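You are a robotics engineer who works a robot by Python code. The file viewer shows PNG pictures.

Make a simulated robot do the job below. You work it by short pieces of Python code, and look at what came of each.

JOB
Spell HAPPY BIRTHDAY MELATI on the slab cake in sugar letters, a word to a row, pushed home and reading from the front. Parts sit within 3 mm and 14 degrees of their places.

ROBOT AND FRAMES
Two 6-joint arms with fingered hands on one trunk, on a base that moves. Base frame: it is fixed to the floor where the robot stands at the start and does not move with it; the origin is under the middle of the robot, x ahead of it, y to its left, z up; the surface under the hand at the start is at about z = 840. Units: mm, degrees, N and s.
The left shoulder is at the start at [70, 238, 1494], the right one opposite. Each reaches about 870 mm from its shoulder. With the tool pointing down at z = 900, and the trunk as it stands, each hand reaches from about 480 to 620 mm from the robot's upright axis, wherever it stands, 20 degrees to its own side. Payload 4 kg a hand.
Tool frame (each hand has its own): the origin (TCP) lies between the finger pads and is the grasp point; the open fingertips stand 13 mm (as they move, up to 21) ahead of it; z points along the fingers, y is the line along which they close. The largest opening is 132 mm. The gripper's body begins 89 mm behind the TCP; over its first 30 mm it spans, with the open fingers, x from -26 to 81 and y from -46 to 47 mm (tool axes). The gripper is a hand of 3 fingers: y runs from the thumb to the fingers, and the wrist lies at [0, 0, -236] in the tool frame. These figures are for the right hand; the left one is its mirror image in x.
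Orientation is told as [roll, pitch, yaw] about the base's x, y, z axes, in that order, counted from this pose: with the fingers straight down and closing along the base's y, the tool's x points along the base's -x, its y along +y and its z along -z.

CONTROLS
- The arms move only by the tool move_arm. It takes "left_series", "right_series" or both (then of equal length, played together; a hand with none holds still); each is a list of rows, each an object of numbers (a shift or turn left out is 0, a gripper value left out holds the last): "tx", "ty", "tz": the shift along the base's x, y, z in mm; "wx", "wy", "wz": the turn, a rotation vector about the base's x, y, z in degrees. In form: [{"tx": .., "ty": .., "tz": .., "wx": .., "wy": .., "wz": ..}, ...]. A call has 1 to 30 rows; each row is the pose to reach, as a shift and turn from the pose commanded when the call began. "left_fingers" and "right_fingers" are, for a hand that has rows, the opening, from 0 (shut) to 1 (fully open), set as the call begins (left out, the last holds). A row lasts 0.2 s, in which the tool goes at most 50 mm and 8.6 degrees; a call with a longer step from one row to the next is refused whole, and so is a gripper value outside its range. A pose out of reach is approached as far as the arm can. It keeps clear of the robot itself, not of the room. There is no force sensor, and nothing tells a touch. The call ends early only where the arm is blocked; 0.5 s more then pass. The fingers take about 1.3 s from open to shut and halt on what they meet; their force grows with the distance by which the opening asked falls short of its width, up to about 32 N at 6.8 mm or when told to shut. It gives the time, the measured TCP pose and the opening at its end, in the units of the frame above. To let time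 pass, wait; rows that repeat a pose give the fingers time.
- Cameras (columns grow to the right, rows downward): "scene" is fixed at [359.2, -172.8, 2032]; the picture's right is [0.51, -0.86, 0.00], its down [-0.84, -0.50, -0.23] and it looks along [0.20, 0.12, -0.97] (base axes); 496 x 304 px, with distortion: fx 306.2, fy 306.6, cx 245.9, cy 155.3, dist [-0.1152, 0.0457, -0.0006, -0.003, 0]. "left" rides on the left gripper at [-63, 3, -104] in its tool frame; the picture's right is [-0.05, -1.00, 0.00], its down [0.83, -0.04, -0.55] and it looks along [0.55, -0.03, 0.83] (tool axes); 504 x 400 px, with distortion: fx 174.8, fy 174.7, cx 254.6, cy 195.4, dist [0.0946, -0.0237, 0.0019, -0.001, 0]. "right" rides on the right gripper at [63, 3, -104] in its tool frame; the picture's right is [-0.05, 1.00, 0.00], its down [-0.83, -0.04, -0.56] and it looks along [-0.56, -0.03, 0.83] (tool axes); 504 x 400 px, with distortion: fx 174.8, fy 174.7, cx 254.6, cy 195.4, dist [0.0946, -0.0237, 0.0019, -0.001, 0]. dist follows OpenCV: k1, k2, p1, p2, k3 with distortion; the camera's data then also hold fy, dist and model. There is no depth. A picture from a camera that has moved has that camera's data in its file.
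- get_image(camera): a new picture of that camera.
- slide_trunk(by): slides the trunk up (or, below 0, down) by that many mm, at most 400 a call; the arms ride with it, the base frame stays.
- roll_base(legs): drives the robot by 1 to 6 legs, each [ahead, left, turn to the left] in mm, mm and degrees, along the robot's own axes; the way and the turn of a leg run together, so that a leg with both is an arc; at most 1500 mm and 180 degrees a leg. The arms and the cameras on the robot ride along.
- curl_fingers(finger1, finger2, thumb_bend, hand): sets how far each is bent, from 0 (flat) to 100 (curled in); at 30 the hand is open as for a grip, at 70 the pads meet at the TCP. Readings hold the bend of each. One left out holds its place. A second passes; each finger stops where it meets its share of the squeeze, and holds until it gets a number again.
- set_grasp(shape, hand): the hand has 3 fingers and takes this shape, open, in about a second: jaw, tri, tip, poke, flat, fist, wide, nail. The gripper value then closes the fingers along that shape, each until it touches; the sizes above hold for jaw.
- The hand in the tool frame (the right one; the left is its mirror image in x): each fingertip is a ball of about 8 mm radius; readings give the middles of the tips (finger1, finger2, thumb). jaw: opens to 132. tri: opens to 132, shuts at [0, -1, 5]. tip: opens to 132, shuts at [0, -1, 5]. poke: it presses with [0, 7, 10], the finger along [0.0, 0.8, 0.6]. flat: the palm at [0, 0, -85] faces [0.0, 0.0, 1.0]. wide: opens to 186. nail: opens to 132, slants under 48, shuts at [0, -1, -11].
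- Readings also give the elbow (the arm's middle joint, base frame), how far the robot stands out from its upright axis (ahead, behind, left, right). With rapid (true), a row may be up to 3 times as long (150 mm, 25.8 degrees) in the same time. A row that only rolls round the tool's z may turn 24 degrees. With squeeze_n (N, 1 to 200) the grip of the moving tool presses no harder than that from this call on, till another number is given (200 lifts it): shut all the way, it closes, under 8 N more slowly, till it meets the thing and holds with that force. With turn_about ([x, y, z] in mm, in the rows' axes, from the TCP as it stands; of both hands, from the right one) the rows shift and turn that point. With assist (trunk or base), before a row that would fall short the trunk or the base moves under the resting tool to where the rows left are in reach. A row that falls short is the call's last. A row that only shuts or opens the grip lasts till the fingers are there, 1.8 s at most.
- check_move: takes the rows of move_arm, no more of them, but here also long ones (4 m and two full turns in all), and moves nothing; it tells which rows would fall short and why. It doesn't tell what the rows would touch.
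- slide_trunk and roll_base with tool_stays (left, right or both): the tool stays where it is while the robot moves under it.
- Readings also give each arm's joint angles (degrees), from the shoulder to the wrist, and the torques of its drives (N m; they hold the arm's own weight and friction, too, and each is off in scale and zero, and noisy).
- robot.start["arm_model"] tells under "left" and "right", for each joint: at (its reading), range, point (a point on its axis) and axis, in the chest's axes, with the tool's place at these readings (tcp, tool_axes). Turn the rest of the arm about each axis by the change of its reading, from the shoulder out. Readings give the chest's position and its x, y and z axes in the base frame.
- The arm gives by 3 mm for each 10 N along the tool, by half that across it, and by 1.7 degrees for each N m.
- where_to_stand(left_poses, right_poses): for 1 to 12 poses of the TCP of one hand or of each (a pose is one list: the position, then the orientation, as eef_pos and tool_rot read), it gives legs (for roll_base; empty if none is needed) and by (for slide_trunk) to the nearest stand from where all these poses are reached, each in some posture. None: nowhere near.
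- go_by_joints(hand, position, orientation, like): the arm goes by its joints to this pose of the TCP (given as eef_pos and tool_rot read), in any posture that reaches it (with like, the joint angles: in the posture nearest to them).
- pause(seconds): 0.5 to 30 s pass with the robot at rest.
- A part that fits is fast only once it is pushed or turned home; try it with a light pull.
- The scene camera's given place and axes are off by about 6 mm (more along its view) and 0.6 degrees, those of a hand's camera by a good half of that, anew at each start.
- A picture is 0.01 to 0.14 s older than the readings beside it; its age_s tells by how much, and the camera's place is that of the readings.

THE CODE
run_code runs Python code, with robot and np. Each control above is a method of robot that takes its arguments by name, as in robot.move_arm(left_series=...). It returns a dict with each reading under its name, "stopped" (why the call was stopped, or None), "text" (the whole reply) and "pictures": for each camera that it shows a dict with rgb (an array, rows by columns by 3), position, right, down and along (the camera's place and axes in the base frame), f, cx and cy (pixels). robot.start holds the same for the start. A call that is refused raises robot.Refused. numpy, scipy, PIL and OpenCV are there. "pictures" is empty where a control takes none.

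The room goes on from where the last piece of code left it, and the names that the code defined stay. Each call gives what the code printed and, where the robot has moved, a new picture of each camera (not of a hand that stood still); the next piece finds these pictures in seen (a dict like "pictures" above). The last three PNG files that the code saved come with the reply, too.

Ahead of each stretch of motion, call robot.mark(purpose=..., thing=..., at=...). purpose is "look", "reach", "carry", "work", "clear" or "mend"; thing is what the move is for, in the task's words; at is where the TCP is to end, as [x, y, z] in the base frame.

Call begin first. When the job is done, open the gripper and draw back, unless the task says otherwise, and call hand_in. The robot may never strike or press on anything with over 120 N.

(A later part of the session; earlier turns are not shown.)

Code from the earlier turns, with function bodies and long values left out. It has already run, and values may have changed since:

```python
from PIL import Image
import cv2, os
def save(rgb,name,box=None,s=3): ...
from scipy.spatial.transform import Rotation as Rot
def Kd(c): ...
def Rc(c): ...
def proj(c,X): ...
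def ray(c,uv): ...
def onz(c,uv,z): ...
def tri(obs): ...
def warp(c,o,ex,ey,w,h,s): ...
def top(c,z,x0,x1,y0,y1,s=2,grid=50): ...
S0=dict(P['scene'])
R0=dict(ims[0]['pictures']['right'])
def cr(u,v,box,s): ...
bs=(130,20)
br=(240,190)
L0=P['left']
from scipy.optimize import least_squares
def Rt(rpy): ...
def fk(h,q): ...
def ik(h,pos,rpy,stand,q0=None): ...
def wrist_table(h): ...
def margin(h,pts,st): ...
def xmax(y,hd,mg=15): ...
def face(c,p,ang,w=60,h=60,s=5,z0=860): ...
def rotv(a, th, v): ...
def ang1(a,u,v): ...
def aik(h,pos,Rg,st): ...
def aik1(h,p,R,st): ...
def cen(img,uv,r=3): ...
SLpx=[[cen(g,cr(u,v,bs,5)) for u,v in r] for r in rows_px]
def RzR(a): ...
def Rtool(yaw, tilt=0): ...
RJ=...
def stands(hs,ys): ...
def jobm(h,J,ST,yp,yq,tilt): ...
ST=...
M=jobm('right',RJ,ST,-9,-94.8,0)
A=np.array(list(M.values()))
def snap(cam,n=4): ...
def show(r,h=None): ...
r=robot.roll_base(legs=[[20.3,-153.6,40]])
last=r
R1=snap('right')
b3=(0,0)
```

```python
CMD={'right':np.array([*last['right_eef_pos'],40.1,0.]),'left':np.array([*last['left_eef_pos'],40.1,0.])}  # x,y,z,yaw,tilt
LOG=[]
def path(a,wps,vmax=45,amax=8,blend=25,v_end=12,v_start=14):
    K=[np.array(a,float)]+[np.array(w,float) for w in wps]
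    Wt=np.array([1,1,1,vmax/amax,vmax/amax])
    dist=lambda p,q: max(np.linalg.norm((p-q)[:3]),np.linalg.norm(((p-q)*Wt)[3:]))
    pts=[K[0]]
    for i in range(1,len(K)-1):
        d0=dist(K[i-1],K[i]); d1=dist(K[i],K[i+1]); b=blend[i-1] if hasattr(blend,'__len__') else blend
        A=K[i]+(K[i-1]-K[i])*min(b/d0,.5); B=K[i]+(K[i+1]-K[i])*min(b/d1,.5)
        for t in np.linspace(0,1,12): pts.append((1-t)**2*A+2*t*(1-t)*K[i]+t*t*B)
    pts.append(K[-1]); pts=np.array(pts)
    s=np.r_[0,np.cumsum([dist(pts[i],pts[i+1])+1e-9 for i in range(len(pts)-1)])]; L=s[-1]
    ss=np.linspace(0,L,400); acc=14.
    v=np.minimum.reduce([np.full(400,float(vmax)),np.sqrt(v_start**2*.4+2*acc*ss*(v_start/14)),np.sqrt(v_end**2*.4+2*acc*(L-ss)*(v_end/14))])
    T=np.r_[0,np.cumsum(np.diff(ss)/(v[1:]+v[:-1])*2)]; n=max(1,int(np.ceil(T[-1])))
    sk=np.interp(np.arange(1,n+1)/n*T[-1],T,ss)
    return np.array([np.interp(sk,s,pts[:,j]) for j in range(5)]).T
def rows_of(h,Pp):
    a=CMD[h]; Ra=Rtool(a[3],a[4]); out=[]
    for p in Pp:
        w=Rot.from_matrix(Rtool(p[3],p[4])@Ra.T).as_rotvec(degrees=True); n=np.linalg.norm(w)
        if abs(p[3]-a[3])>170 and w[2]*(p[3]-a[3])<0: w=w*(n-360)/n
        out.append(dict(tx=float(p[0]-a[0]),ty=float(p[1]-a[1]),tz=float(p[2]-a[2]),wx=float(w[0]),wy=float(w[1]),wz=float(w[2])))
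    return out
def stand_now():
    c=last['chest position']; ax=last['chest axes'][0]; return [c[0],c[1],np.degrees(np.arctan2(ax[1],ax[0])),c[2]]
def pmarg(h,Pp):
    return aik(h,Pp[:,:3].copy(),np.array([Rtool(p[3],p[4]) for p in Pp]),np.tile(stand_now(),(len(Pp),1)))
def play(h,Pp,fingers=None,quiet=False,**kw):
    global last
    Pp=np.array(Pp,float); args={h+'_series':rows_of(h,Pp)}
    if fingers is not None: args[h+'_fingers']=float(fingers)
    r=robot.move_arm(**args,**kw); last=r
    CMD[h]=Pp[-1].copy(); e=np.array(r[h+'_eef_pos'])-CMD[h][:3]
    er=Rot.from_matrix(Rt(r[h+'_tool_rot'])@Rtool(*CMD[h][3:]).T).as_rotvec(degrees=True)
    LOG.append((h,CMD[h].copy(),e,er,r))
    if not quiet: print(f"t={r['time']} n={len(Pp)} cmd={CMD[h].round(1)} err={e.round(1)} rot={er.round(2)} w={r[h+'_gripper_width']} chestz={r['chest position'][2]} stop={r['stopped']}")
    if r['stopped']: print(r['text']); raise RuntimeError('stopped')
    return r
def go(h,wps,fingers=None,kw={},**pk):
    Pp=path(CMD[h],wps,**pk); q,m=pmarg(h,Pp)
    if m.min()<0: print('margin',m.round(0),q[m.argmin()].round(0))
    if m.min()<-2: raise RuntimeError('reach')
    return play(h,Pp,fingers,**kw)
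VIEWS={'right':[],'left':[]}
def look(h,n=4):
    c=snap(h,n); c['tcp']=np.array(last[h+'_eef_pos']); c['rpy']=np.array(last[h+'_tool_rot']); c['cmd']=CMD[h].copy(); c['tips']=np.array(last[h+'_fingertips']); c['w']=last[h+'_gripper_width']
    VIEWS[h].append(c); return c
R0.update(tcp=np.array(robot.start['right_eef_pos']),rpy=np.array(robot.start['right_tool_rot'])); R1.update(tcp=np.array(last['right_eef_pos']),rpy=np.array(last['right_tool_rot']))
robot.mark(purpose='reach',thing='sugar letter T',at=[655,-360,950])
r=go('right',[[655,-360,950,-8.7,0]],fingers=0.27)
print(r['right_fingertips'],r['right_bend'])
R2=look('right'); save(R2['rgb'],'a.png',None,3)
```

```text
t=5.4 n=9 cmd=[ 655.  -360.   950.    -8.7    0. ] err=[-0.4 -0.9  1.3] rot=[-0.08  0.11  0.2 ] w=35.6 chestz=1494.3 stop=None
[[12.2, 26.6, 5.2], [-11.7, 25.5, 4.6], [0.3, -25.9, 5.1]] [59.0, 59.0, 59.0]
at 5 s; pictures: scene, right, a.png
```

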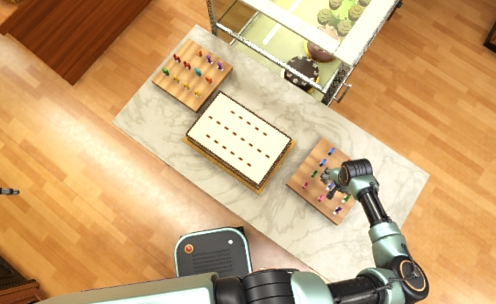

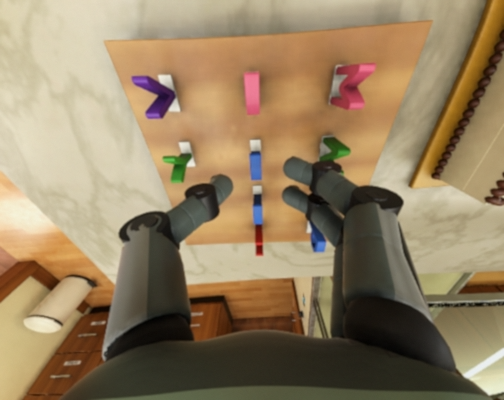

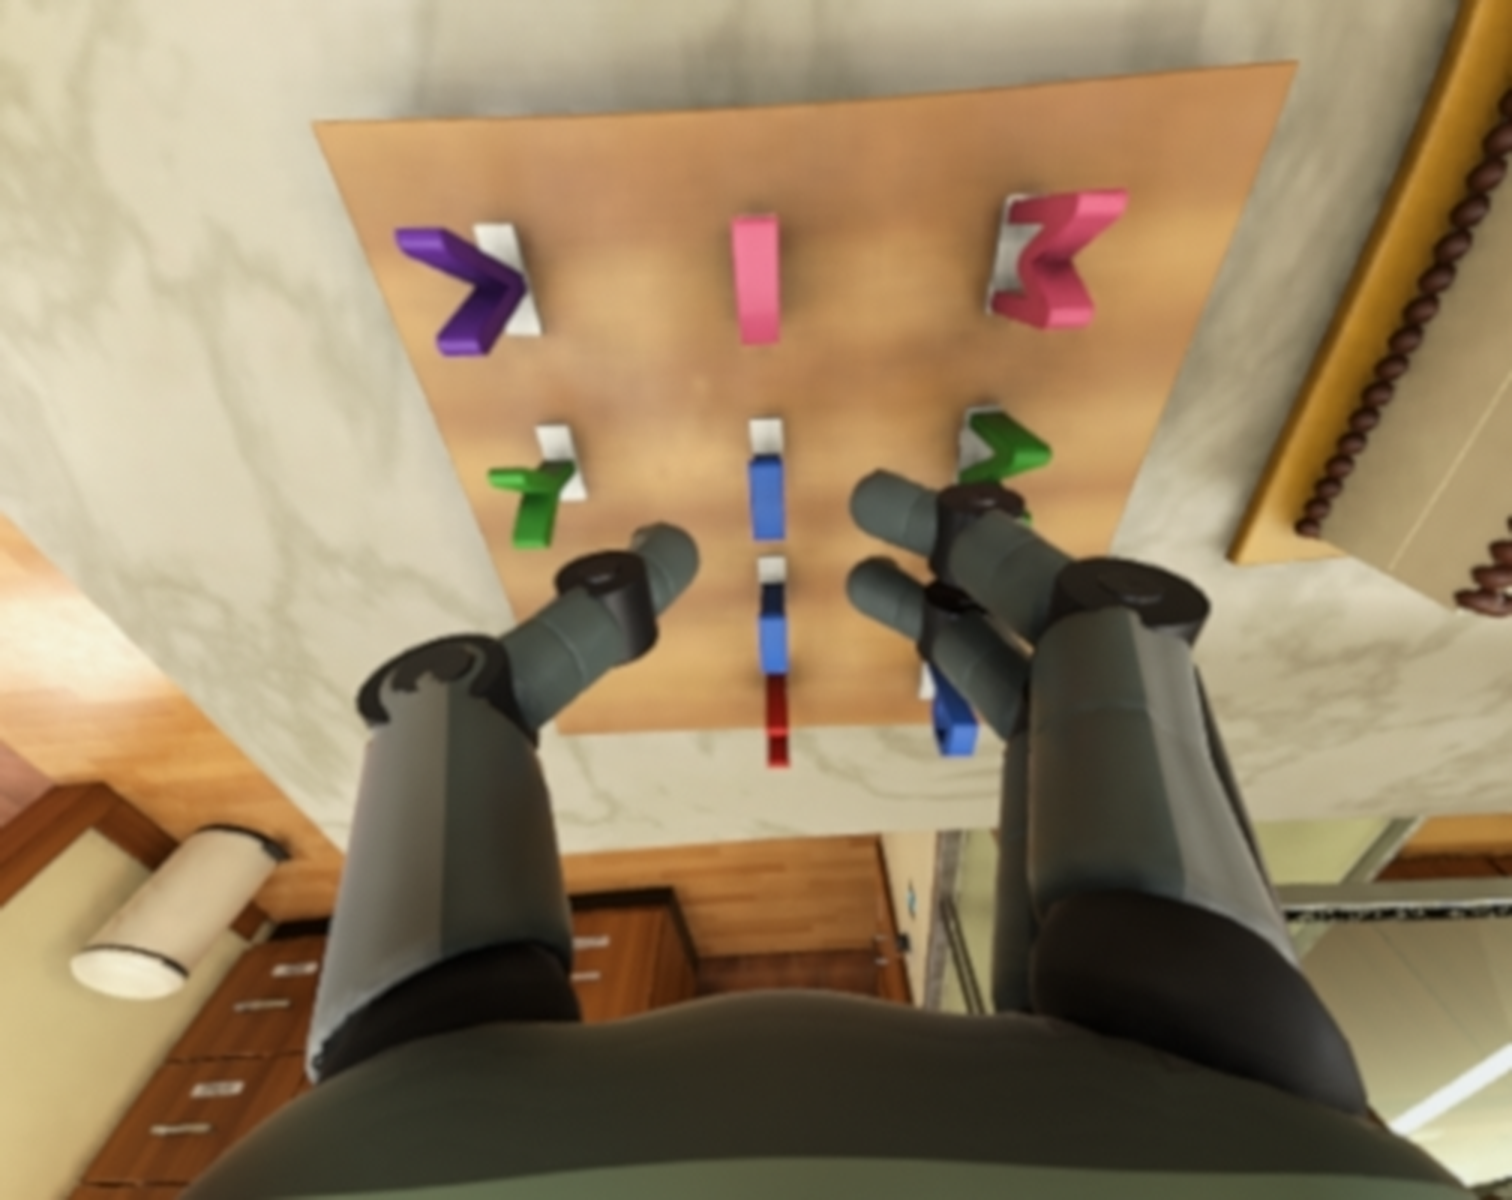

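```python
from scipy.ndimage import map_coordinates, gaussian_filter1d
def nominal_mount(c):
    R=Rt(c['rpy']); return R.T@(c['position']-c['tcp']), Rc(c)@R
for c in (R0,R1,R2): print(nominal_mount(c)[0].round(2),nominal_mount(c)[1].round(3).tolist())
MOUNT={'right':(np.mean([nominal_mount(c)[0] for c in (R0,R1,R2)],0),nominal_mount(R2)[1])}
CAL={'right':np.zeros(6),'left':np.zeros(6)}
def cam(c,h,cal=None,dv=None):
    """camera with corrected mount (cal) and corrected tool pose (dv)"""
    cal=CAL[h] if cal is None else cal
    dv=c.get('dv',np.zeros(6)) if dv is None else dv
    R=Rot.from_rotvec(dv[3:],degrees=True).as_matrix()@Rt(c['rpy']); p=c['tcp']+dv[:3]
    t,M=MOUNT[h]; M=M@Rot.from_rotvec(cal[3:],degrees=True).as_matrix().T@R.T
    d=dict(c); d.update(position=p+R@(t+cal[:3]),right=M[0],down=M[1],along=M[2],Rtool=R,ptool=p); return d
def toolcam(c,h,cal=None):
    cal=CAL[h] if cal is None else cal
    t,M=MOUNT[h]; M=M@Rot.from_rotvec(cal[3:],degrees=True).as_matrix().T
    d=dict(c); d.update(position=t+cal[:3],right=M[0],down=M[1],along=M[2]); return d
def edge_find(img,uv,nrm,rad=3,thr=6):
    ts=np.arange(-rad-1,rad+1.01,.25); pts=uv[:,None,:]+ts[None,:,None]*nrm[:,None,:]
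    prof=np.stack([map_coordinates(img[...,k].astype(float),[pts[...,1],pts[...,0]],order=1,mode='nearest') for k in range(3)],-1)
    g=np.linalg.norm(gaussian_filter1d(prof,2,axis=1,order=1),axis=2)*4
    i=g[:,4:-4].argmax(1)+4; ar=np.arange(len(uv)); a,b,cc=g[ar,i-1],g[ar,i],g[ar,i+1]
    t=ts[i]+.25*np.clip((a-cc)/(2*(a-2*b+cc)-1e-9),-1,1)
    ok=(b>thr)&(i>4)&(i<len(ts)-5)&(uv[:,0]>3)&(uv[:,1]>3)&(uv[:,0]<img.shape[1]-4)&(uv[:,1]<img.shape[0]-4)
    return uv+t[:,None]*nrm,ok
def overlay(c,segs,pts=(),box=None,s=4,name='a.png'):
    box=box or (0,0,c['rgb'].shape[1],c['rgb'].shape[0])
    im=np.array(Image.fromarray(c['rgb']).crop(box).resize(((box[2]-box[0])*s,(box[3]-box[1])*s),Image.BICUBIC))
    f=lambda uv: ((uv-np.array(box[:2])+.5)*s-.5)
    for A,B in segs:
        uv=proj(c,np.linspace(A,B,8))
        if uv.min()>-5e3: cv2.polylines(im,[np.round(f(uv)*16).astype(np.int32)],False,(0,255,255),1,cv2.LINE_AA,4)
    for p in pts: cv2.circle(im,tuple(np.round(f(np.array(p))*16).astype(int).tolist()),20,(255,0,0),-1,cv2.LINE_AA,4)
    if name: Image.fromarray(im).save(name)
    return im
def ball_outline(c,X,r=8,n=40):
    v=X-c['position']; d=np.linalg.norm(v); v/=d; a=np.cross(v,[1,0,0.]); a/=np.linalg.norm(a); b=np.cross(v,a)
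    th=np.linspace(0,2*np.pi,n); return X-v*r*r/d+r*np.sqrt(1-r*r/d/d)*(np.outer(np.cos(th),a)+np.outer(np.sin(th),b))
def ball_segs(c,tips):
    out=[]
    for X in tips:
        o=ball_outline(c,np.array(X,float)); out+=list(zip(o[:-1],o[1:]))
    return out
tc=toolcam(R2,'right'); overlay(tc,ball_segs(tc,[[12,25.8,5],[-12,25.8,5],[0,-26,4.7]]),box=(180,130,340,230),s=8)
save(R2['rgb'],'b.png',(120,50,390,200),6)
save(R1['rgb'],'c.png',(30,0,320,220),5)
```

```text
[  64.18    3.1  -104.39] [[-0.052, 0.999, 0.0], [-0.83, -0.043, -0.555], [-0.555, -0.029, 0.832]]
[  62.25    4.36 -105.4 ] [[-0.053, 0.999, -0.003], [-0.83, -0.045, -0.556], [-0.555, -0.027, 0.831]]
[  64.91    4.71 -103.1 ] [[-0.053, 0.999, 0.0], [-0.831, -0.044, -0.554], [-0.554, -0.03, 0.832]]
at 5 s; pictures: a.png, b.png, c.png
```

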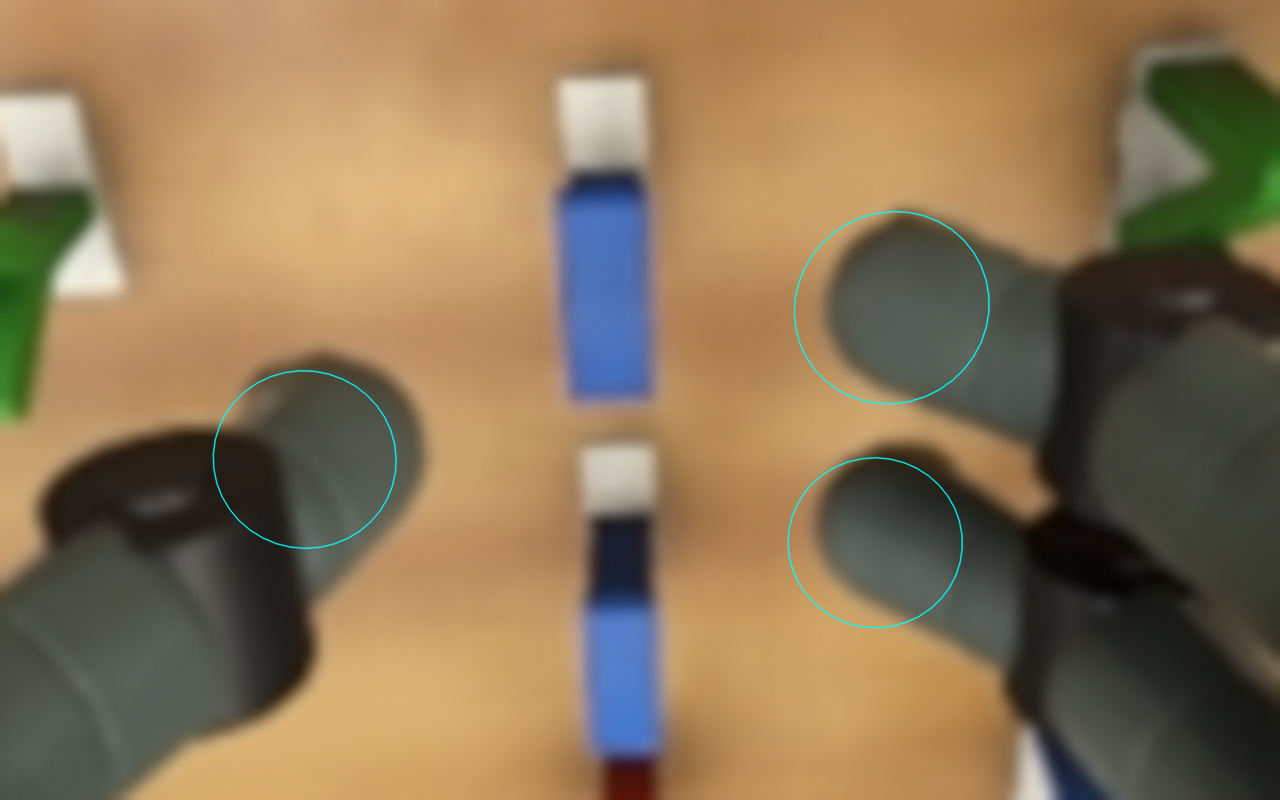

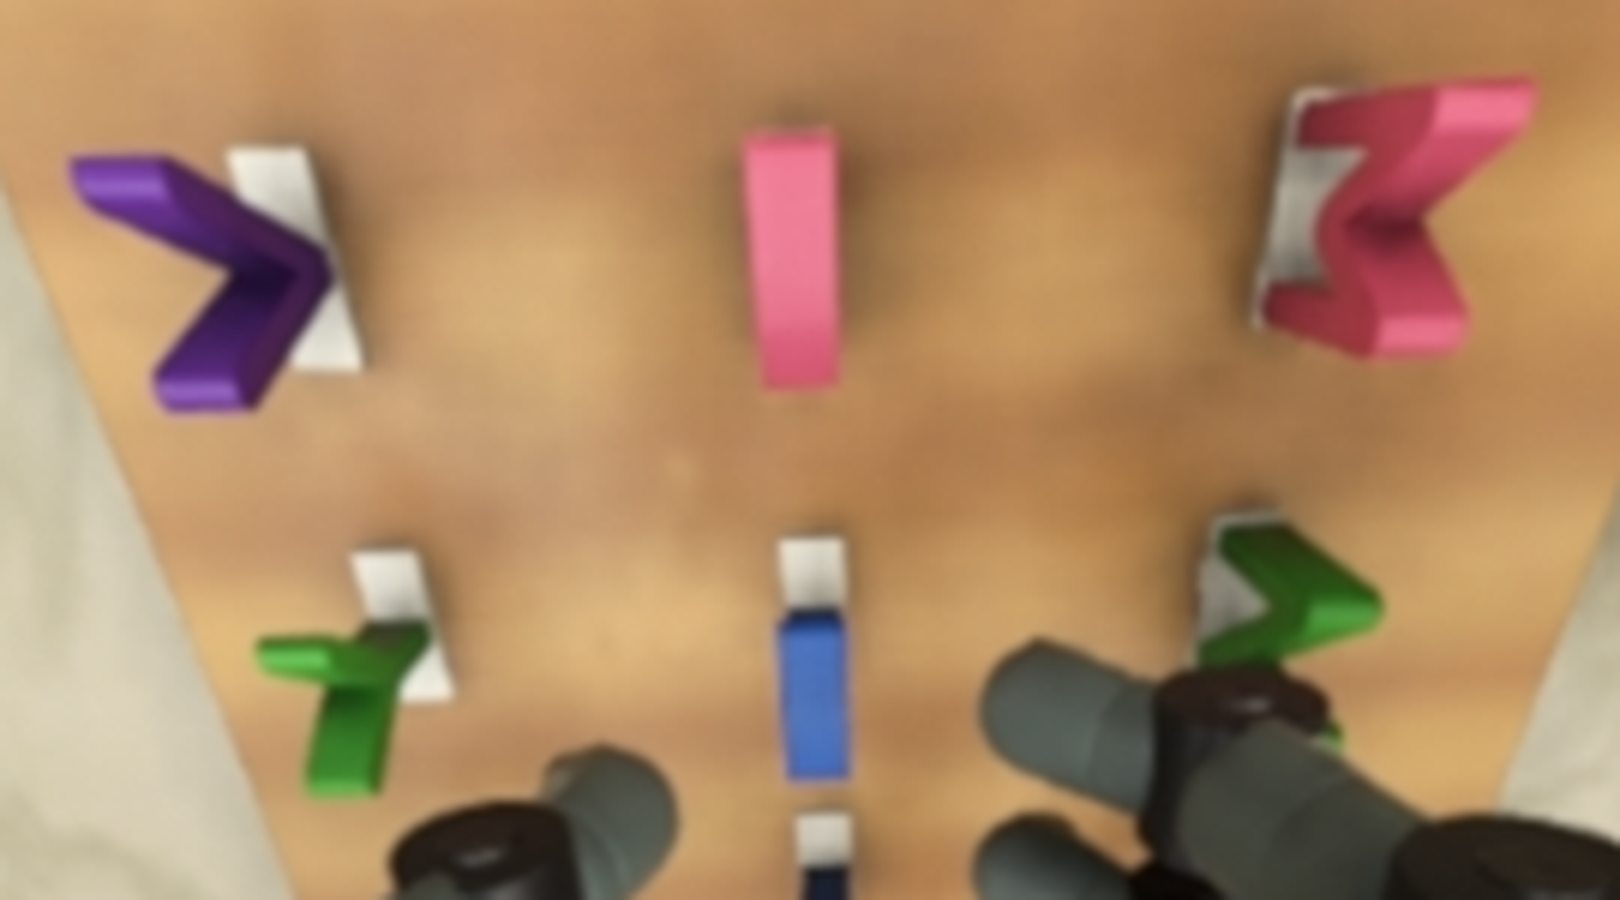

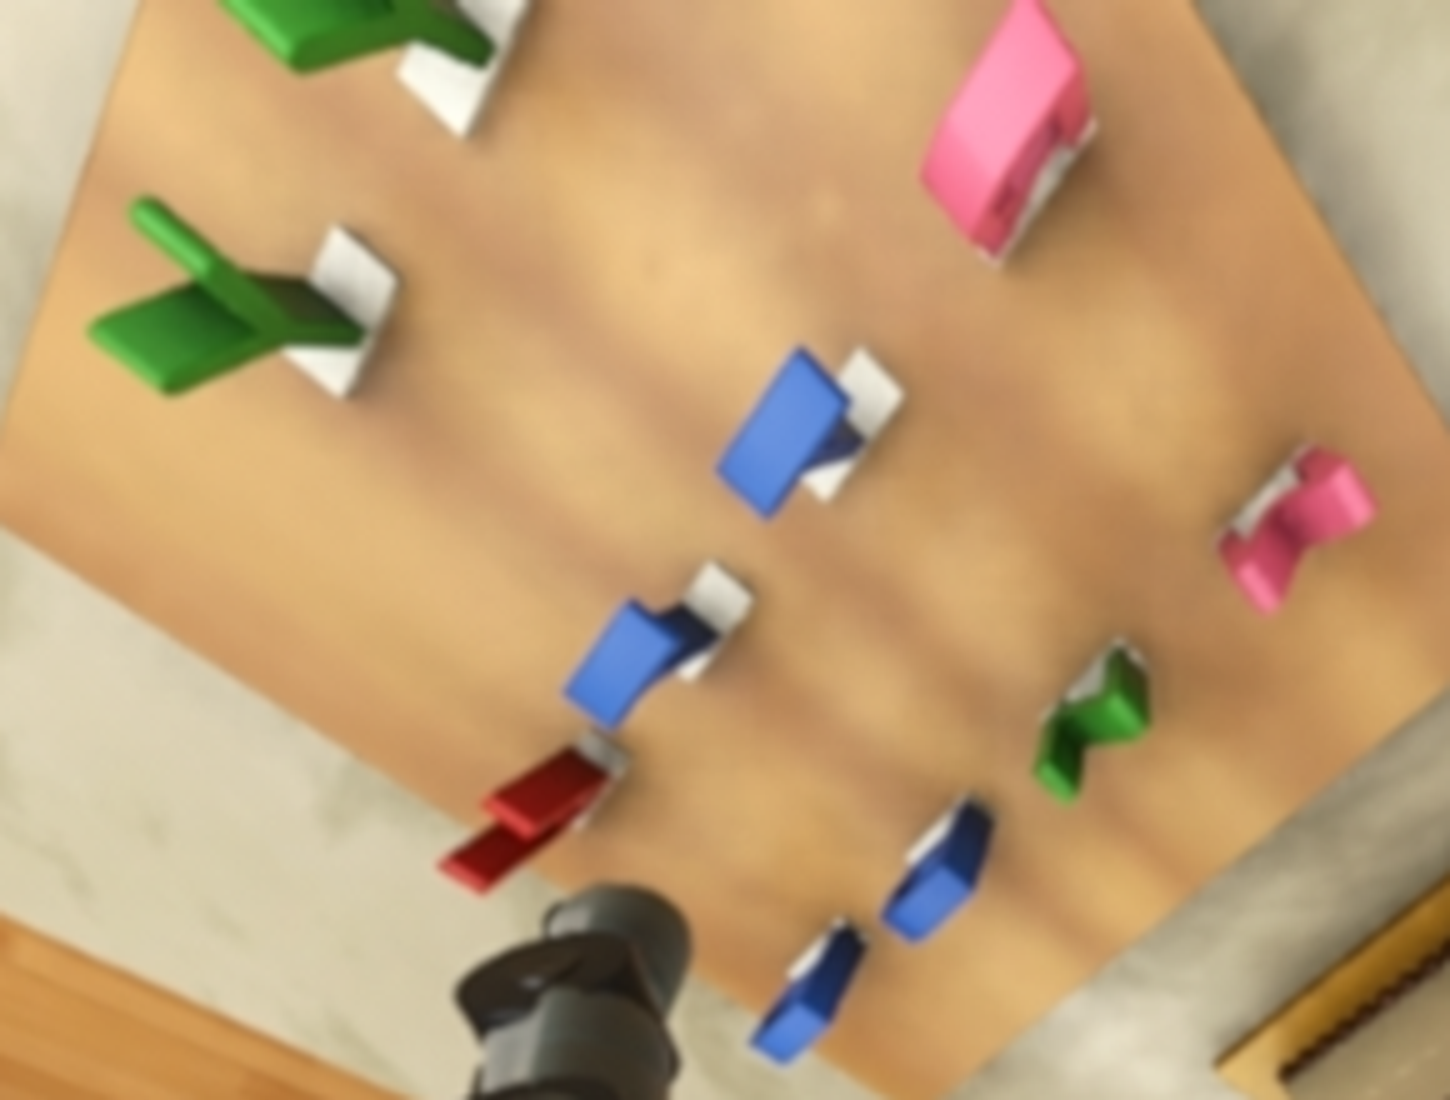

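```python
MOUNT['right']=(np.array([63.2,3.3,-104.1]),MOUNT['right'][1])
def fuse(c,h):
    "tool position from the mean of the TCP reading and the camera's own place"
    c['tcp_read']=c.get('tcp_read',c['tcp'].copy())
    c['tcp']=(c['tcp_read']+c['position']-Rt(c['rpy'])@MOUNT[h][0])/2
for c in (R0,R1,R2): fuse(c,'right')
# board params: cx,cy,yaw,z, Lu,Lv, pu,pv, ou,ov, fh, fu,fv, th,tu,tv
def bpt(B,u,v,z): a=np.radians(B[2]); return np.array([B[0]+u*np.cos(a)-v*np.sin(a),B[1]+u*np.sin(a)+v*np.cos(a),B[3]+z])
def sock(B,i,j): return B[8]+(i-1.5)*B[6],B[9]+(j-1)*B[7]   # i along the row (u), j row index (v)
def feat(B,f):
    if f[0]=='c': return bpt(B,f[1]*B[4]/2,f[2]*B[5]/2,0)
    u,v=sock(B,f[1],f[2])
    if f[0]=='f': return bpt(B,u+f[3]*B[11],v+f[4]*B[12],B[10])
    if f[0]=='t': return bpt(B,u+f[3]*B[14],v+f[4]*B[15],B[13])
c1=lambda u,v: cr(u,v,(30,0),5); c2=lambda u,v: cr(u,v,(120,50),6); c8=lambda u,v: cr(u,v,(180,130),8); c3=lambda u,v: cr(u,v,(0,0),3); c12=lambda u,v: cr(u,v,(270,240),12)
OBS=[(1,('t',1,1,-1,-1),c1(800,346)),(1,('t',1,1,-1,1),c1(850,401)),(1,('t',1,1,1,1),c1(768,519)),(1,('t',1,1,1,-1),c1(716,468)),
(2,('t',1,1,1,-1),c8(569,402)),(2,('t',1,1,1,1),c8(654,400)),
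(1,('t',2,1,-1,-1),c1(632,599)),(1,('t',2,1,1,1),c1(612,730)),(1,('t',2,1,1,-1),c1(564,692)),
(2,('t',2,1,1,-1),c8(591,757)),(2,('t',2,1,1,1),c8(661,756)),
(1,('f',1,1,-1,-1),c1(861,347)),(1,('f',1,1,-1,1),c1(906,394)),(1,('f',1,1,1,1),c1(826,502)),(2,('f',1,1,-1,-1),c8(558,77)),(2,('f',1,1,-1,1),c8(647,75)),
(1,('f',2,1,-1,-1),c1(713,562)),(1,('f',2,1,-1,1),c1(753,599)),(1,('f',2,1,1,1),c1(693,681)),(2,('f',2,1,-1,-1),c8(581,445)),(2,('f',2,1,-1,1),c8(656,443)),
(1,('f',1,0,1,1),c1(464,138)),(1,('f',1,0,1,-1),c1(397,74)),(2,('f',1,0,-1,-1),c2(351,552)),(2,('f',1,0,-1,1),c2(417,551)),(2,('f',1,0,1,1),c2(454,698)),
(1,('f',2,0,-1,-1),c1(338,224)),(1,('f',2,0,-1,1),c1(399,280)),(1,('f',2,0,1,1),c1(344,399)),
(2,('f',0,0,-1,-1),c2(227,149)),(2,('f',0,0,-1,1),c2(304,147)),(2,('f',0,0,1,1),c2(364,370)),
(1,('c',1,-1),c3(76,302)),(1,('c',-1,1),c3(1022,355)),(1,('c',1,1),c3(641,670)),(2,('c',-1,-1),c3(313,122)),(2,('c',-1,1),c3(1298,61)),(2,('c',1,-1),c3(558,735)),(0,('c',-1,-1),cr(193,254,br,5)),(0,('c',1,-1),cr(116,582,br,5)),
(0,('t',1,1,1,-1),c12(698,724)),(0,('t',1,1,1,1),c12(772,733)),(0,('t',2,1,1,-1),c12(598,888)),(0,('t',2,1,1,1),c12(662,897))]
NS=[5,8,6]
def slot(C,r,i):  # C: cx,cy,yaw,z,pitch,rowpitch
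    a=np.radians(C[2]); u=(1-r)*C[5]; v=((NS[r]-1)/2-i)*C[4]
    return np.array([C[0]+u*np.cos(a)-v*np.sin(a),C[1]+u*np.sin(a)+v*np.cos(a),C[3]])
SOBS=[(1,2,5-i,c3(*uv)) for i,uv in enumerate([(1358,588),(1393,640),(1423,686),(1451,727),(1476,764),(1498,798)])]+[(1,1,2,c3(1324,820)),(1,1,1,c3(1351,849)),(1,1,0,c3(1376,875)),(0,1,7,cr(1250,502,br,5)),(0,0,4,cr(1271,601,br,5))]
def scam(d):
    c=dict(S0); M=Rc(S0)@Rot.from_rotvec(d[3:],degrees=True).as_matrix().T; c.update(position=S0['position']+d[:3],right=M[0],down=M[1],along=M[2]); return c
V=[R0,R1,R2]
TIPOBS=[([12,25.8,5],c8(918,303)),([-12,25.8,5],c8(898,527)),([0,-26,4.7],c8(335,441))]
def res(x):
    cal=x[:6]; B=x[6:22]; C=x[22:28]; sd=x[28:34]; dv=x[34:].reshape(-1,6)
    cs=[cam(c,'right',cal,d) for c,d in zip(V,dv)]; o=[]
    for k,f,uv in OBS: o+=list((proj(cs[k],feat(B,f))[0]-uv)/.35)
    for k,r_,i,uv in SOBS: o+=list((proj(cs[k],slot(C,r_,i))[0]-uv)/.35)
    sc=scam(sd)
    for r_ in range(3):
        for i in range(NS[r_]): o+=list((proj(sc,slot(C,r_,i))[0]-SLpx[r_][i])/.15)
    for f,uv in [(('c',-1,-1),(1040,1022)),(('c',1,-1),(1217,782)),(('c',-1,1),(781,820)),(('c',1,1),(963,587))]: o+=list((proj(sc,feat(B,f))[0]-cr(*uv,bs,5))/.5)
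    tc=toolcam(R2,'right',cal)
    for X,uv in TIPOBS: o+=list((proj(tc,X)[0]-uv)/1.0)
    o+=list(cal/[2.5,2.5,2.5,.35,.35,.35])+list(sd/[5,5,8,.5,.5,.5])+list((dv/[.5,.5,.5,.1,.1,.1]).ravel())
    return np.array(o)
x0=np.r_[np.zeros(6),[682,-360,-8.5,869,236,246,54,74,0,0,4,13.5,5,48,12,5],[640,27,-4.9,909,38,66],np.zeros(6),np.zeros(18)]
s=least_squares(res,x0,loss='soft_l1'); x=s.x; sd_=np.sqrt(np.diag(np.linalg.inv(s.jac.T@s.jac)))
np.set_printoptions(suppress=True,linewidth=200)
print('cal',x[:6].round(2),sd_[:6].round(2)); print('B',x[6:22].round(2),sd_[6:22].round(2)); print('C',x[22:28].round(2),sd_[22:28].round(2)); print('scene',x[28:34].round(2)); print(x[34:].reshape(-1,6).round(2))
print((res(x)[:2*len(OBS)+2*len(SOBS)]*.35).round(1)); print(res(x)[-36:-30].round(1))
CAL['right']=x[:6]; BR=x[6:22].copy(); CK=x[22:28].copy(); SD=x[28:34].copy()
for c,d in zip(V,x[34:].reshape(-1,6)): c['dv']=d
```

```text
cal [ 0.28 -1.81 -1.36  0.1  -0.12 -0.27] [0.72 0.5  1.23 0.14 0.12 0.15]
B [ 686.24 -356.63   -8.67  866.16  238.54  249.68   56.03   75.08    0.47   -9.74    3.     13.82    5.42   43.19   12.67    5.03] [0.9  0.7  0.17 1.53 0.99 1.03 0.3  0.43 0.46 0.31 0.95 0.12 0.08 0.75 0.17 0.1 ]
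C [644.89  30.34  -4.84 906.59  38.23  66.32] [1.26 1.96 0.19 1.76 0.25 0.43]
scene [ 3.5   1.12 -8.52  0.15 -0.21  0.03]
[[-0.07  0.04  0.08 -0.   -0.04  0.03]
 [-0.05  0.01  0.31  0.13  0.04 -0.05]
 [ 0.09 -0.06 -0.43 -0.11  0.08  0.03]]
[-0.3 -0.2  0.1  0.  -0.1 -0.   0.1  0.4  0.1  0.2  0.   0.1 -0.7  0.2  0.3  0.1 -0.   0.3  0.1 -0.4  0.3 -0.5 -0.  -0.5 -0.2  0.   0.3 -0.1  0.5  0.2 -0.3  0.  -0.1 -0.5  0.6 -0.2 -0.1  0.2  0.4
  0.3 -0.2  0.2 -0.   0.1  0.4  0.1  0.1  0.1 -0.4 -0.  -0.1 -0.  -0.3 -0.2  0.2 -0.1 -0.   0.  -0.  -0.   0.   0.1  0.2 -0.3  0.1  0.1  0.1  0.4 -0.  -0.  -0.5 -0.1 -0.2  0.1  0.4 -0.3  0.5  0.1
 -0.4  0.1  0.2  0.  -0.8 -0.3  0.2  0.3 -0.4 -0.  -0.1  0.2 -0.1 -0.1  0.2 -0.2  0.1 -0.1  0.  -0.1  0.  -0.2 -0.4  0.3 -0.1  0.2  0.   0.3 -0.1 -0.2  0.3  0. ]
[-0.1 -0.8 -0.1  0.4 -0.1  0.4]
at 5 s; pictures: none, as the robot has not moved
```

```python
def truepos(c): return c['tcp']+c.get('dv',np.zeros(6))[:3]
print(truepos(R2)-R2['cmd'][:3])
T1=bpt(BR,*sock(BR,1,1),0); print(T1)
OFF={'right':np.array([-0.6,-0.2,0.4])}
g=np.r_[T1[:2],BR[3]+BR[13]-4+5]-OFF['right']
robot.mark(purpose='reach',thing='sugar letter T',at=g.round(0).tolist())
r=go('right',[[*g[:2],935,-8.8,0],[*g,-8.8,0]],blend=10)
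R3=look('right'); fuse(R3,'right'); print(R3['tcp']-R3['cmd'][:3])
def box_segs(Pc,Rz,hu,hv,z0,z1):
    cs=[np.array([a*hu,b*hv,0]) for a,b in ((-1,-1),(1,-1),(1,1),(-1,1))]; o=[]
    for z in ((z0,z1) if z0!=z1 else (z0,)):
        for k in range(4): o.append((Pc+Rz@(cs[k]+[0,0,z]),Pc+Rz@(cs[(k+1)%4]+[0,0,z])))
    return o
def board_segs(B,which=None):
    o=box_segs(bpt(B,0,0,0),RzR(B[2]),B[4]/2,B[5]/2,0,0)
    for i in range(4):
        for j in range(3):
            p=bpt(B,*sock(B,i,j),0); o+=box_segs(p,RzR(B[2]),B[11],B[12],B[10],B[10])+box_segs(p,RzR(B[2]),B[14],B[15],B[13],B[13])
    return o
overlay(cam(R3,'right'),board_segs(BR),box=(100,20,420,260),s=5); 
```

```text
[-1.05136602 -0.13893244  0.37233489]
[ 657.54379224 -362.1072028   866.1648185 ]
t=6.5 n=3 cmd=[ 658.1 -361.9  910.    -8.8    0. ] err=[-0.6 -0.5  1.4] rot=[-0.17  0.23  0.3 ] w=35.6 chestz=1494.3 stop=None
[-0.8914924  -0.14825297  1.69505923]
at 6 s; pictures: scene, right, a.png
```

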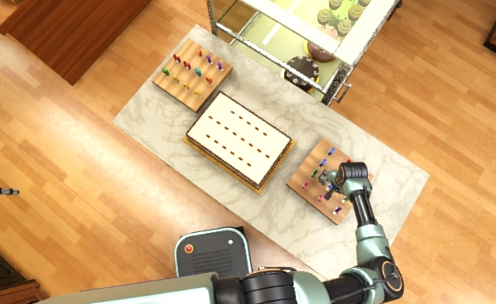

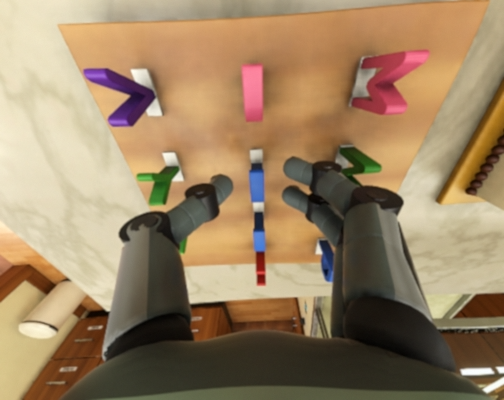

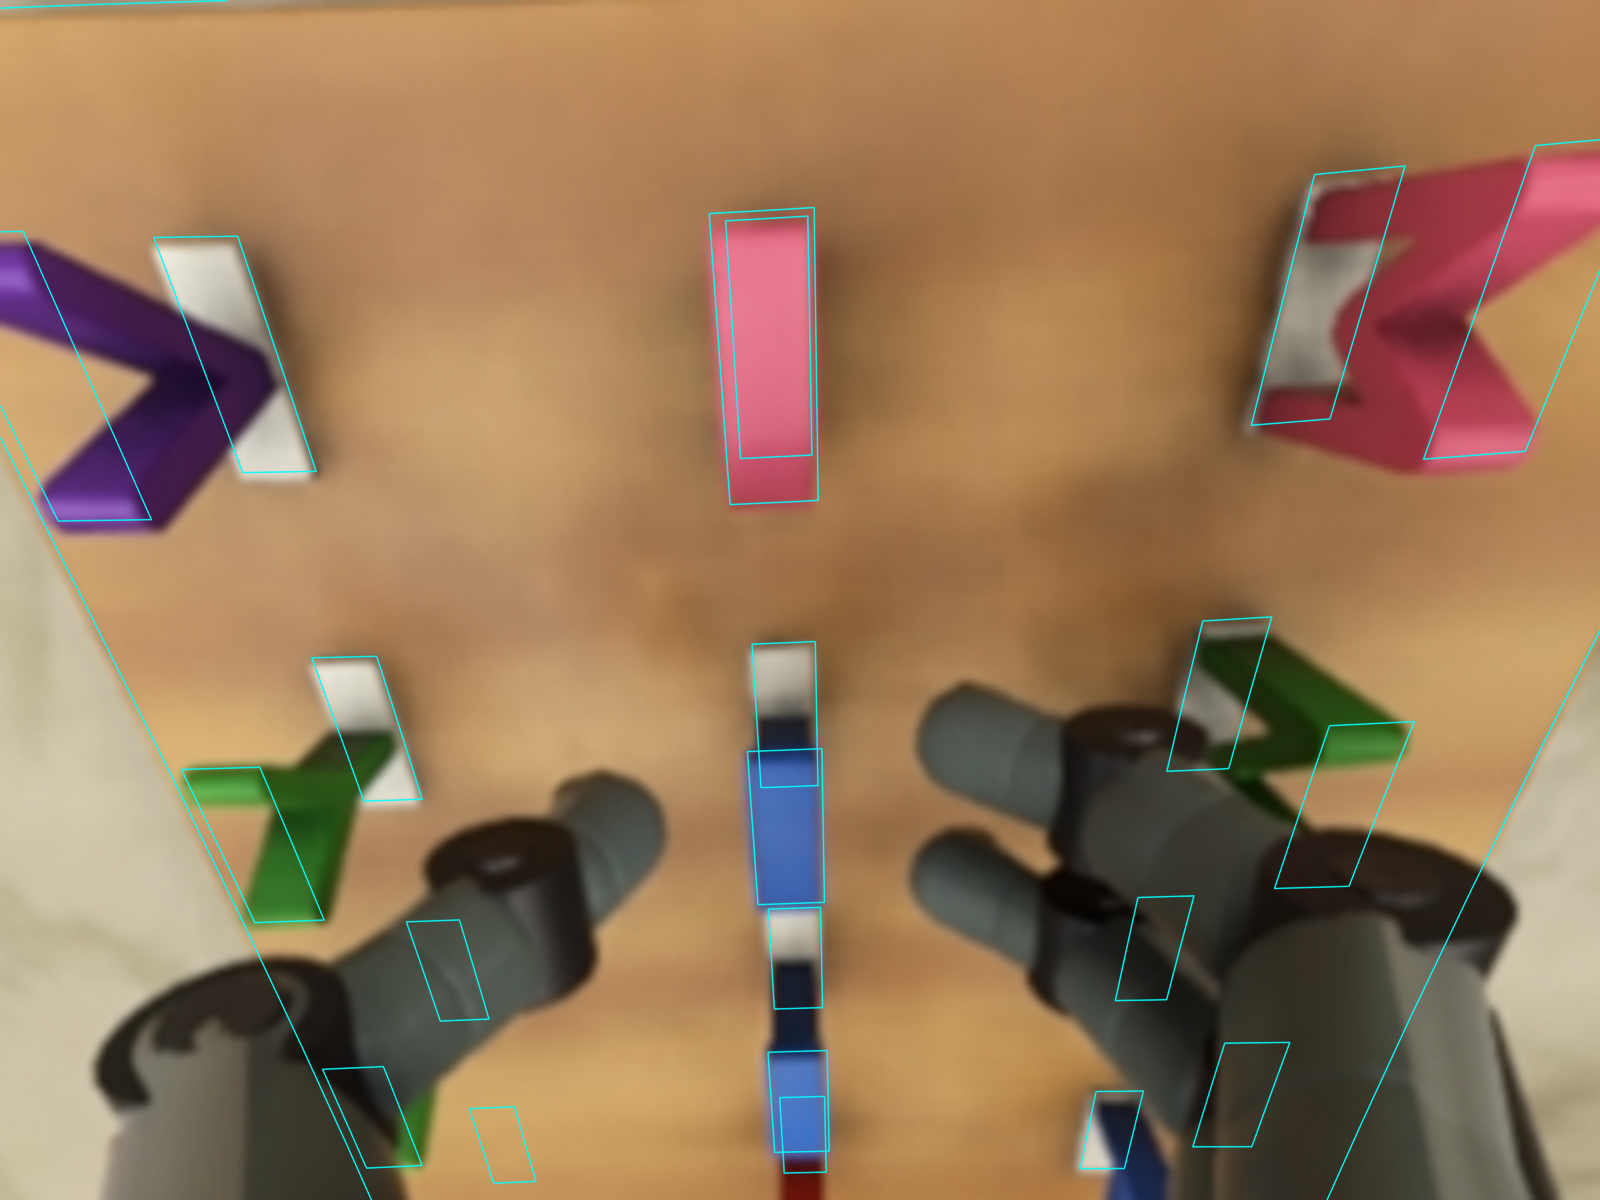

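```python
r=play('right',[CMD['right']],fingers=0,squeeze_n=20)
print(r['right_fingertips'],r['right_bend'])
G=look('right'); fuse(G,'right'); print(G['tcp']-G['cmd'][:3])
overlay(cam(G,'right'),[],box=(200,130,320,230),s=10); 
```

```text
t=8.4 n=1 cmd=[ 658.1 -361.9  910.    -8.8    0. ] err=[-0.7 -0.4  1. ] rot=[-0.17  0.23  0.2 ] w=6.7 chestz=1494.3 stop=None
[[11.9, 7.8, 5.0], [-12.2, 8.5, 5.1], [0.2, -11.5, 3.1]] [70.0, 70.0, 67.0]
[-1.0028062  -0.05200326  1.34505923]
at 8 s; pictures: scene, right, a.png
```

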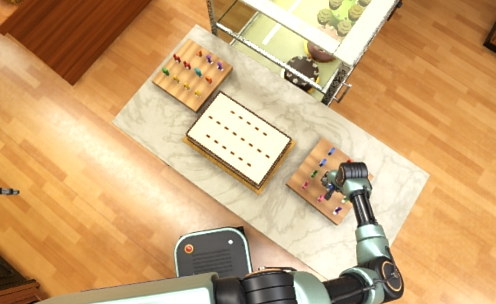

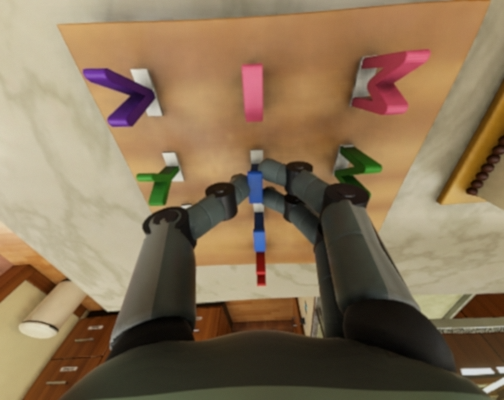

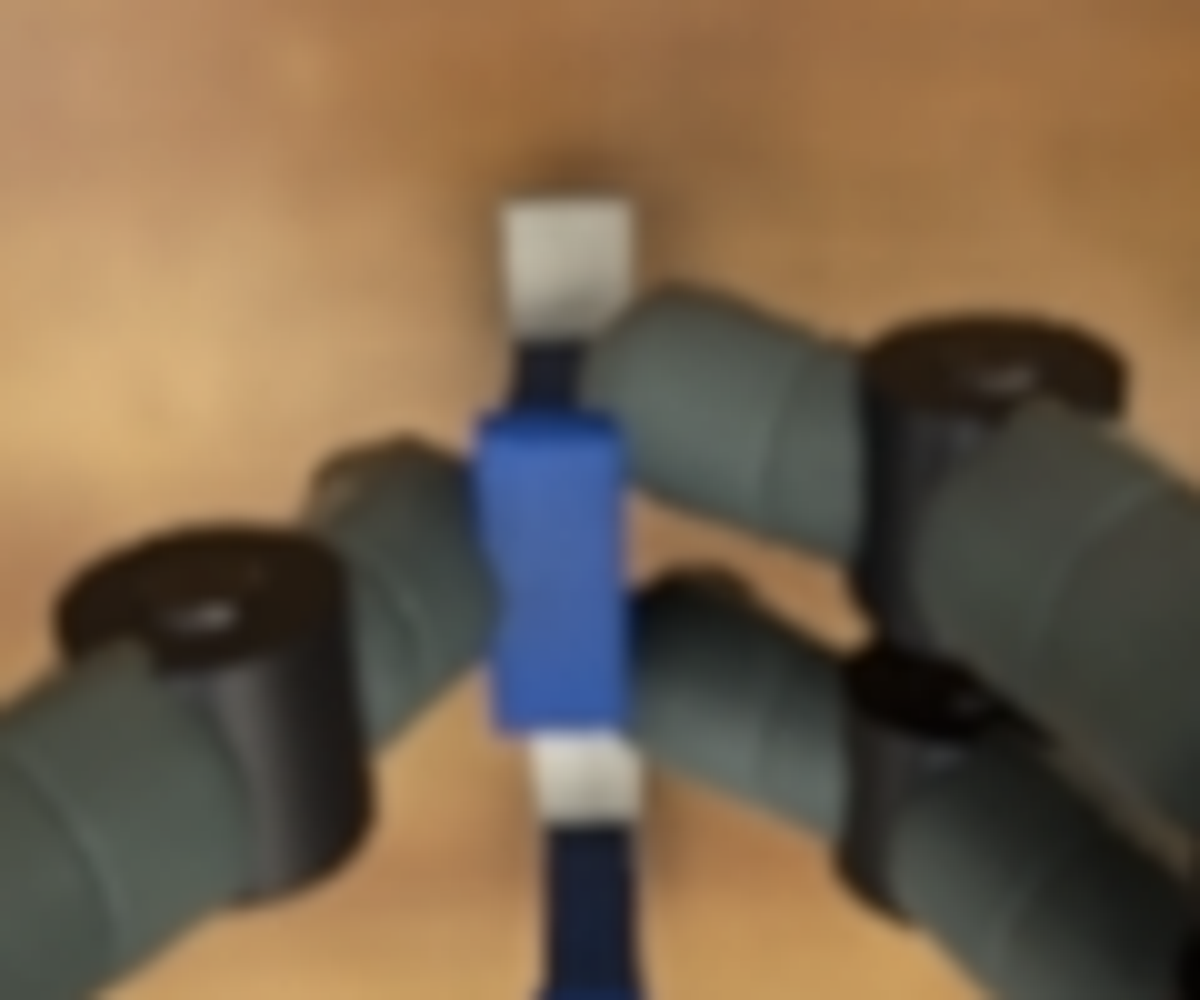

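```python
robot.mark(purpose='carry',thing='sugar letter T',at=[648,49,952])
a=CMD['right'].copy()
r=play('right',[a+[0,0,z,0,0] for z in (4,10,18,28,40)])
print(r['right_fingertips'],r['right_bend'])
G2=look('right'); fuse(G2,'right'); print(G2['tcp']-G2['cmd'][:3])
im=np.hstack([overlay(c,[],box=(215,130,295,230),s=7,name=None) for c in (R3,G,G2)]); Image.fromarray(im).save('a.png')
```

```text
t=9.8 n=5 cmd=[ 658.1 -361.9  950.    -8.8    0. ] err=[-0.1  1.7  2.7] rot=[-0.08  0.11  0.2 ] w=7.0 chestz=1494.2 stop=None
[[11.9, 7.8, 5.0], [-12.2, 8.5, 5.1], [0.2, -11.5, 3.1]] [70.0, 70.0, 67.0]
[0.20072662 1.32420834 3.04685603]
at 10 s; pictures: scene, right, a.png
```

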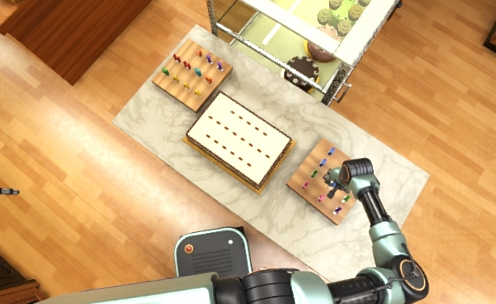

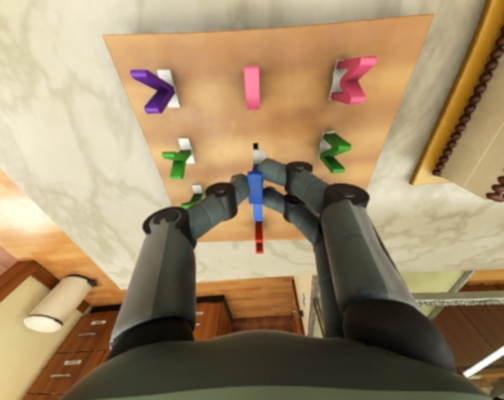

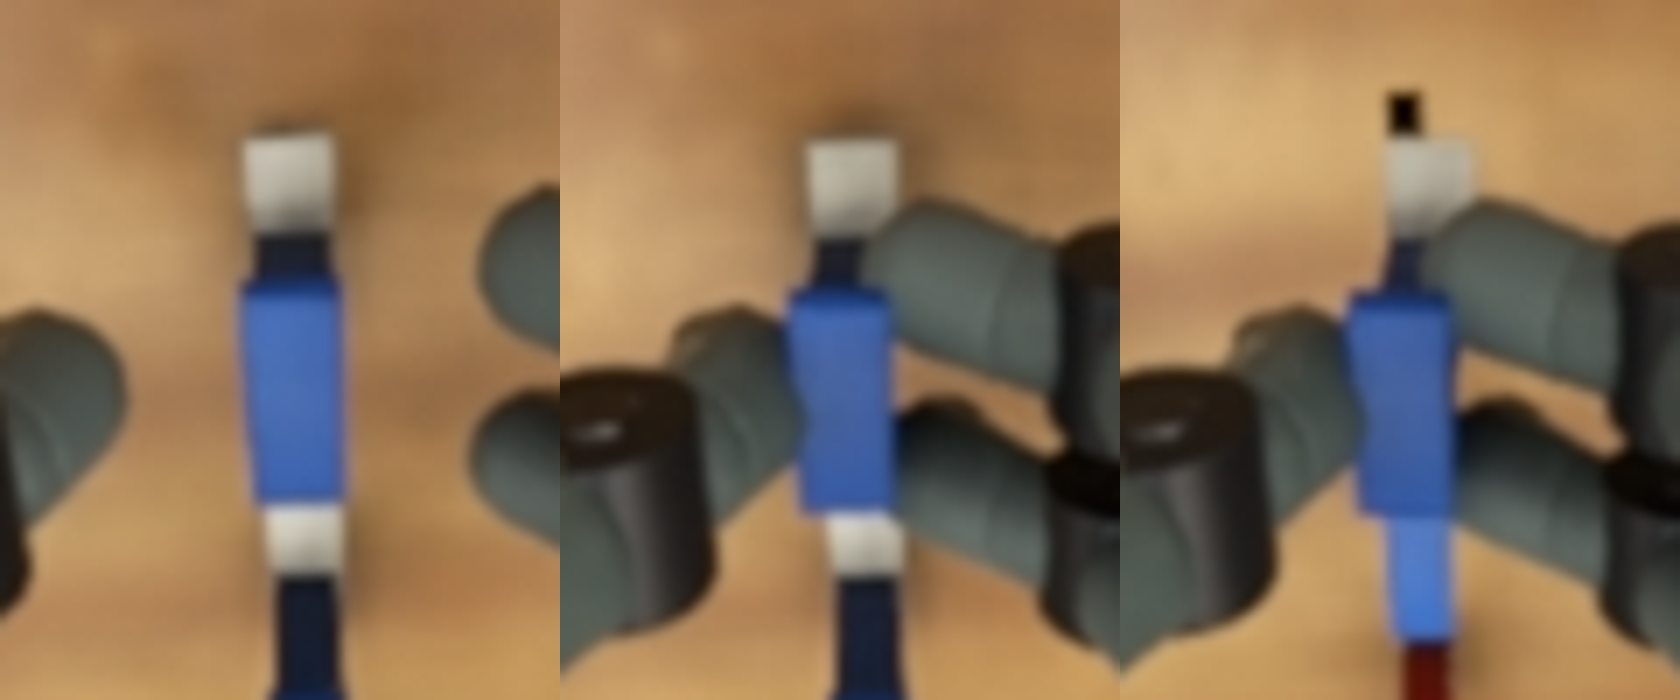

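```python
def Rtool(yaw,tilt=0,roll=0):
    return Rt([0,0,yaw])@Rot.from_euler('y',tilt,degrees=True).as_matrix()@Rot.from_euler('x',roll,degrees=True).as_matrix()
for h in CMD: CMD[h]=np.r_[CMD[h],0.]
def p6(w): w=np.array(w,float); return np.r_[w,np.zeros(6-len(w))]
def path(a,wps,vmax=46,amax=8,blend=25,v_end=12,v_start=14):
    K=[p6(a)]+[p6(w) for w in wps]
    dist=lambda p,q: max(np.linalg.norm((p-q)[:3]),np.linalg.norm((p-q)[3:])*vmax/amax)
    pts=[K[0]]
    for i in range(1,len(K)-1):
        d0=dist(K[i-1],K[i])+1e-9; d1=dist(K[i],K[i+1])+1e-9; b=blend[i-1] if hasattr(blend,'__len__') else blend
        A=K[i]+(K[i-1]-K[i])*min(b/d0,.5); B=K[i]+(K[i+1]-K[i])*min(b/d1,.5)
        for t in np.linspace(0,1,12): pts.append((1-t)**2*A+2*t*(1-t)*K[i]+t*t*B)
    pts.append(K[-1]); pts=np.array(pts)
    s=np.r_[0,np.cumsum([dist(pts[i],pts[i+1])+1e-9 for i in range(len(pts)-1)])]; L=s[-1]
    ss=np.linspace(0,L,400)
    v=np.minimum.reduce([np.full(400,float(vmax)),np.sqrt(v_start**2*.15+2*ss*v_start*.8),np.sqrt(v_end**2*.15+2*(L-ss)*v_end*.8)])
    T=np.r_[0,np.cumsum(np.diff(ss)/(v[1:]+v[:-1])*2)]; n=max(1,int(np.ceil(T[-1])))
    sk=np.interp(np.arange(1,n+1)/n*T[-1],T,ss)
    return np.array([np.interp(sk,s,pts[:,j]) for j in range(6)]).T
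def rows_of(h,Pp):
    a=CMD[h]; Ra=Rtool(*a[3:]); out=[]
    for p in Pp:
        w=Rot.from_matrix(Rtool(*p[3:])@Ra.T).as_rotvec(degrees=True); n=np.linalg.norm(w)
        if abs(p[3]-a[3])>170 and w[2]*(p[3]-a[3])<0: w=w*(n-360)/n
        out.append(dict(tx=float(p[0]-a[0]),ty=float(p[1]-a[1]),tz=float(p[2]-a[2]),wx=float(w[0]),wy=float(w[1]),wz=float(w[2])))
    return out
def pmarg(h,Pp):
    return aik(h,Pp[:,:3].copy(),np.array([Rtool(*p[3:]) for p in Pp]),np.tile(stand_now(),(len(Pp),1)))
def look(h,n=4):
    c=snap(h,n); c['tcp']=np.array(last[h+'_eef_pos']); c['rpy']=np.array(last[h+'_tool_rot']); c['cmd']=CMD[h].copy(); c['tips']=np.array(last[h+'_fingertips']); c['w']=last[h+'_gripper_width']
    fuse(c,h); VIEWS[h].append(c); return c
tg=slot(CK,1,3); a=CMD['right']; print(tg)
r=go('right',[[a[0],a[1]+15,992,-12],[tg[0],tg[1]-25,992,-92],[tg[0],tg[1],973,-94.9]],blend=30)
H1=look('right'); print(H1['tcp']-H1['cmd'][:3])
def cake_segs(C):
    o=[]
    for r_ in range(3):
        for i in range(NS[r_]): o+=box_segs(slot(C,r_,i),RzR(C[2]),5.5,10.5,0,0)
    return o
overlay(cam(H1,'right'),cake_segs(CK),box=(60,0,460,260),s=4);
```

```text
[646.50579739  49.38688138 906.58767709]
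t=14.0 n=15 cmd=[646.5  49.4 973.  -94.9   0.    0. ] err=[ 0.9 -2.3  1.1] rot=[-0.21 -0.08  0.  ] w=0.1 chestz=1495.1 stop=None
[ 1.22606928 -2.56905699  1.30782119]
at 14 s; pictures: scene, right, a.png
```

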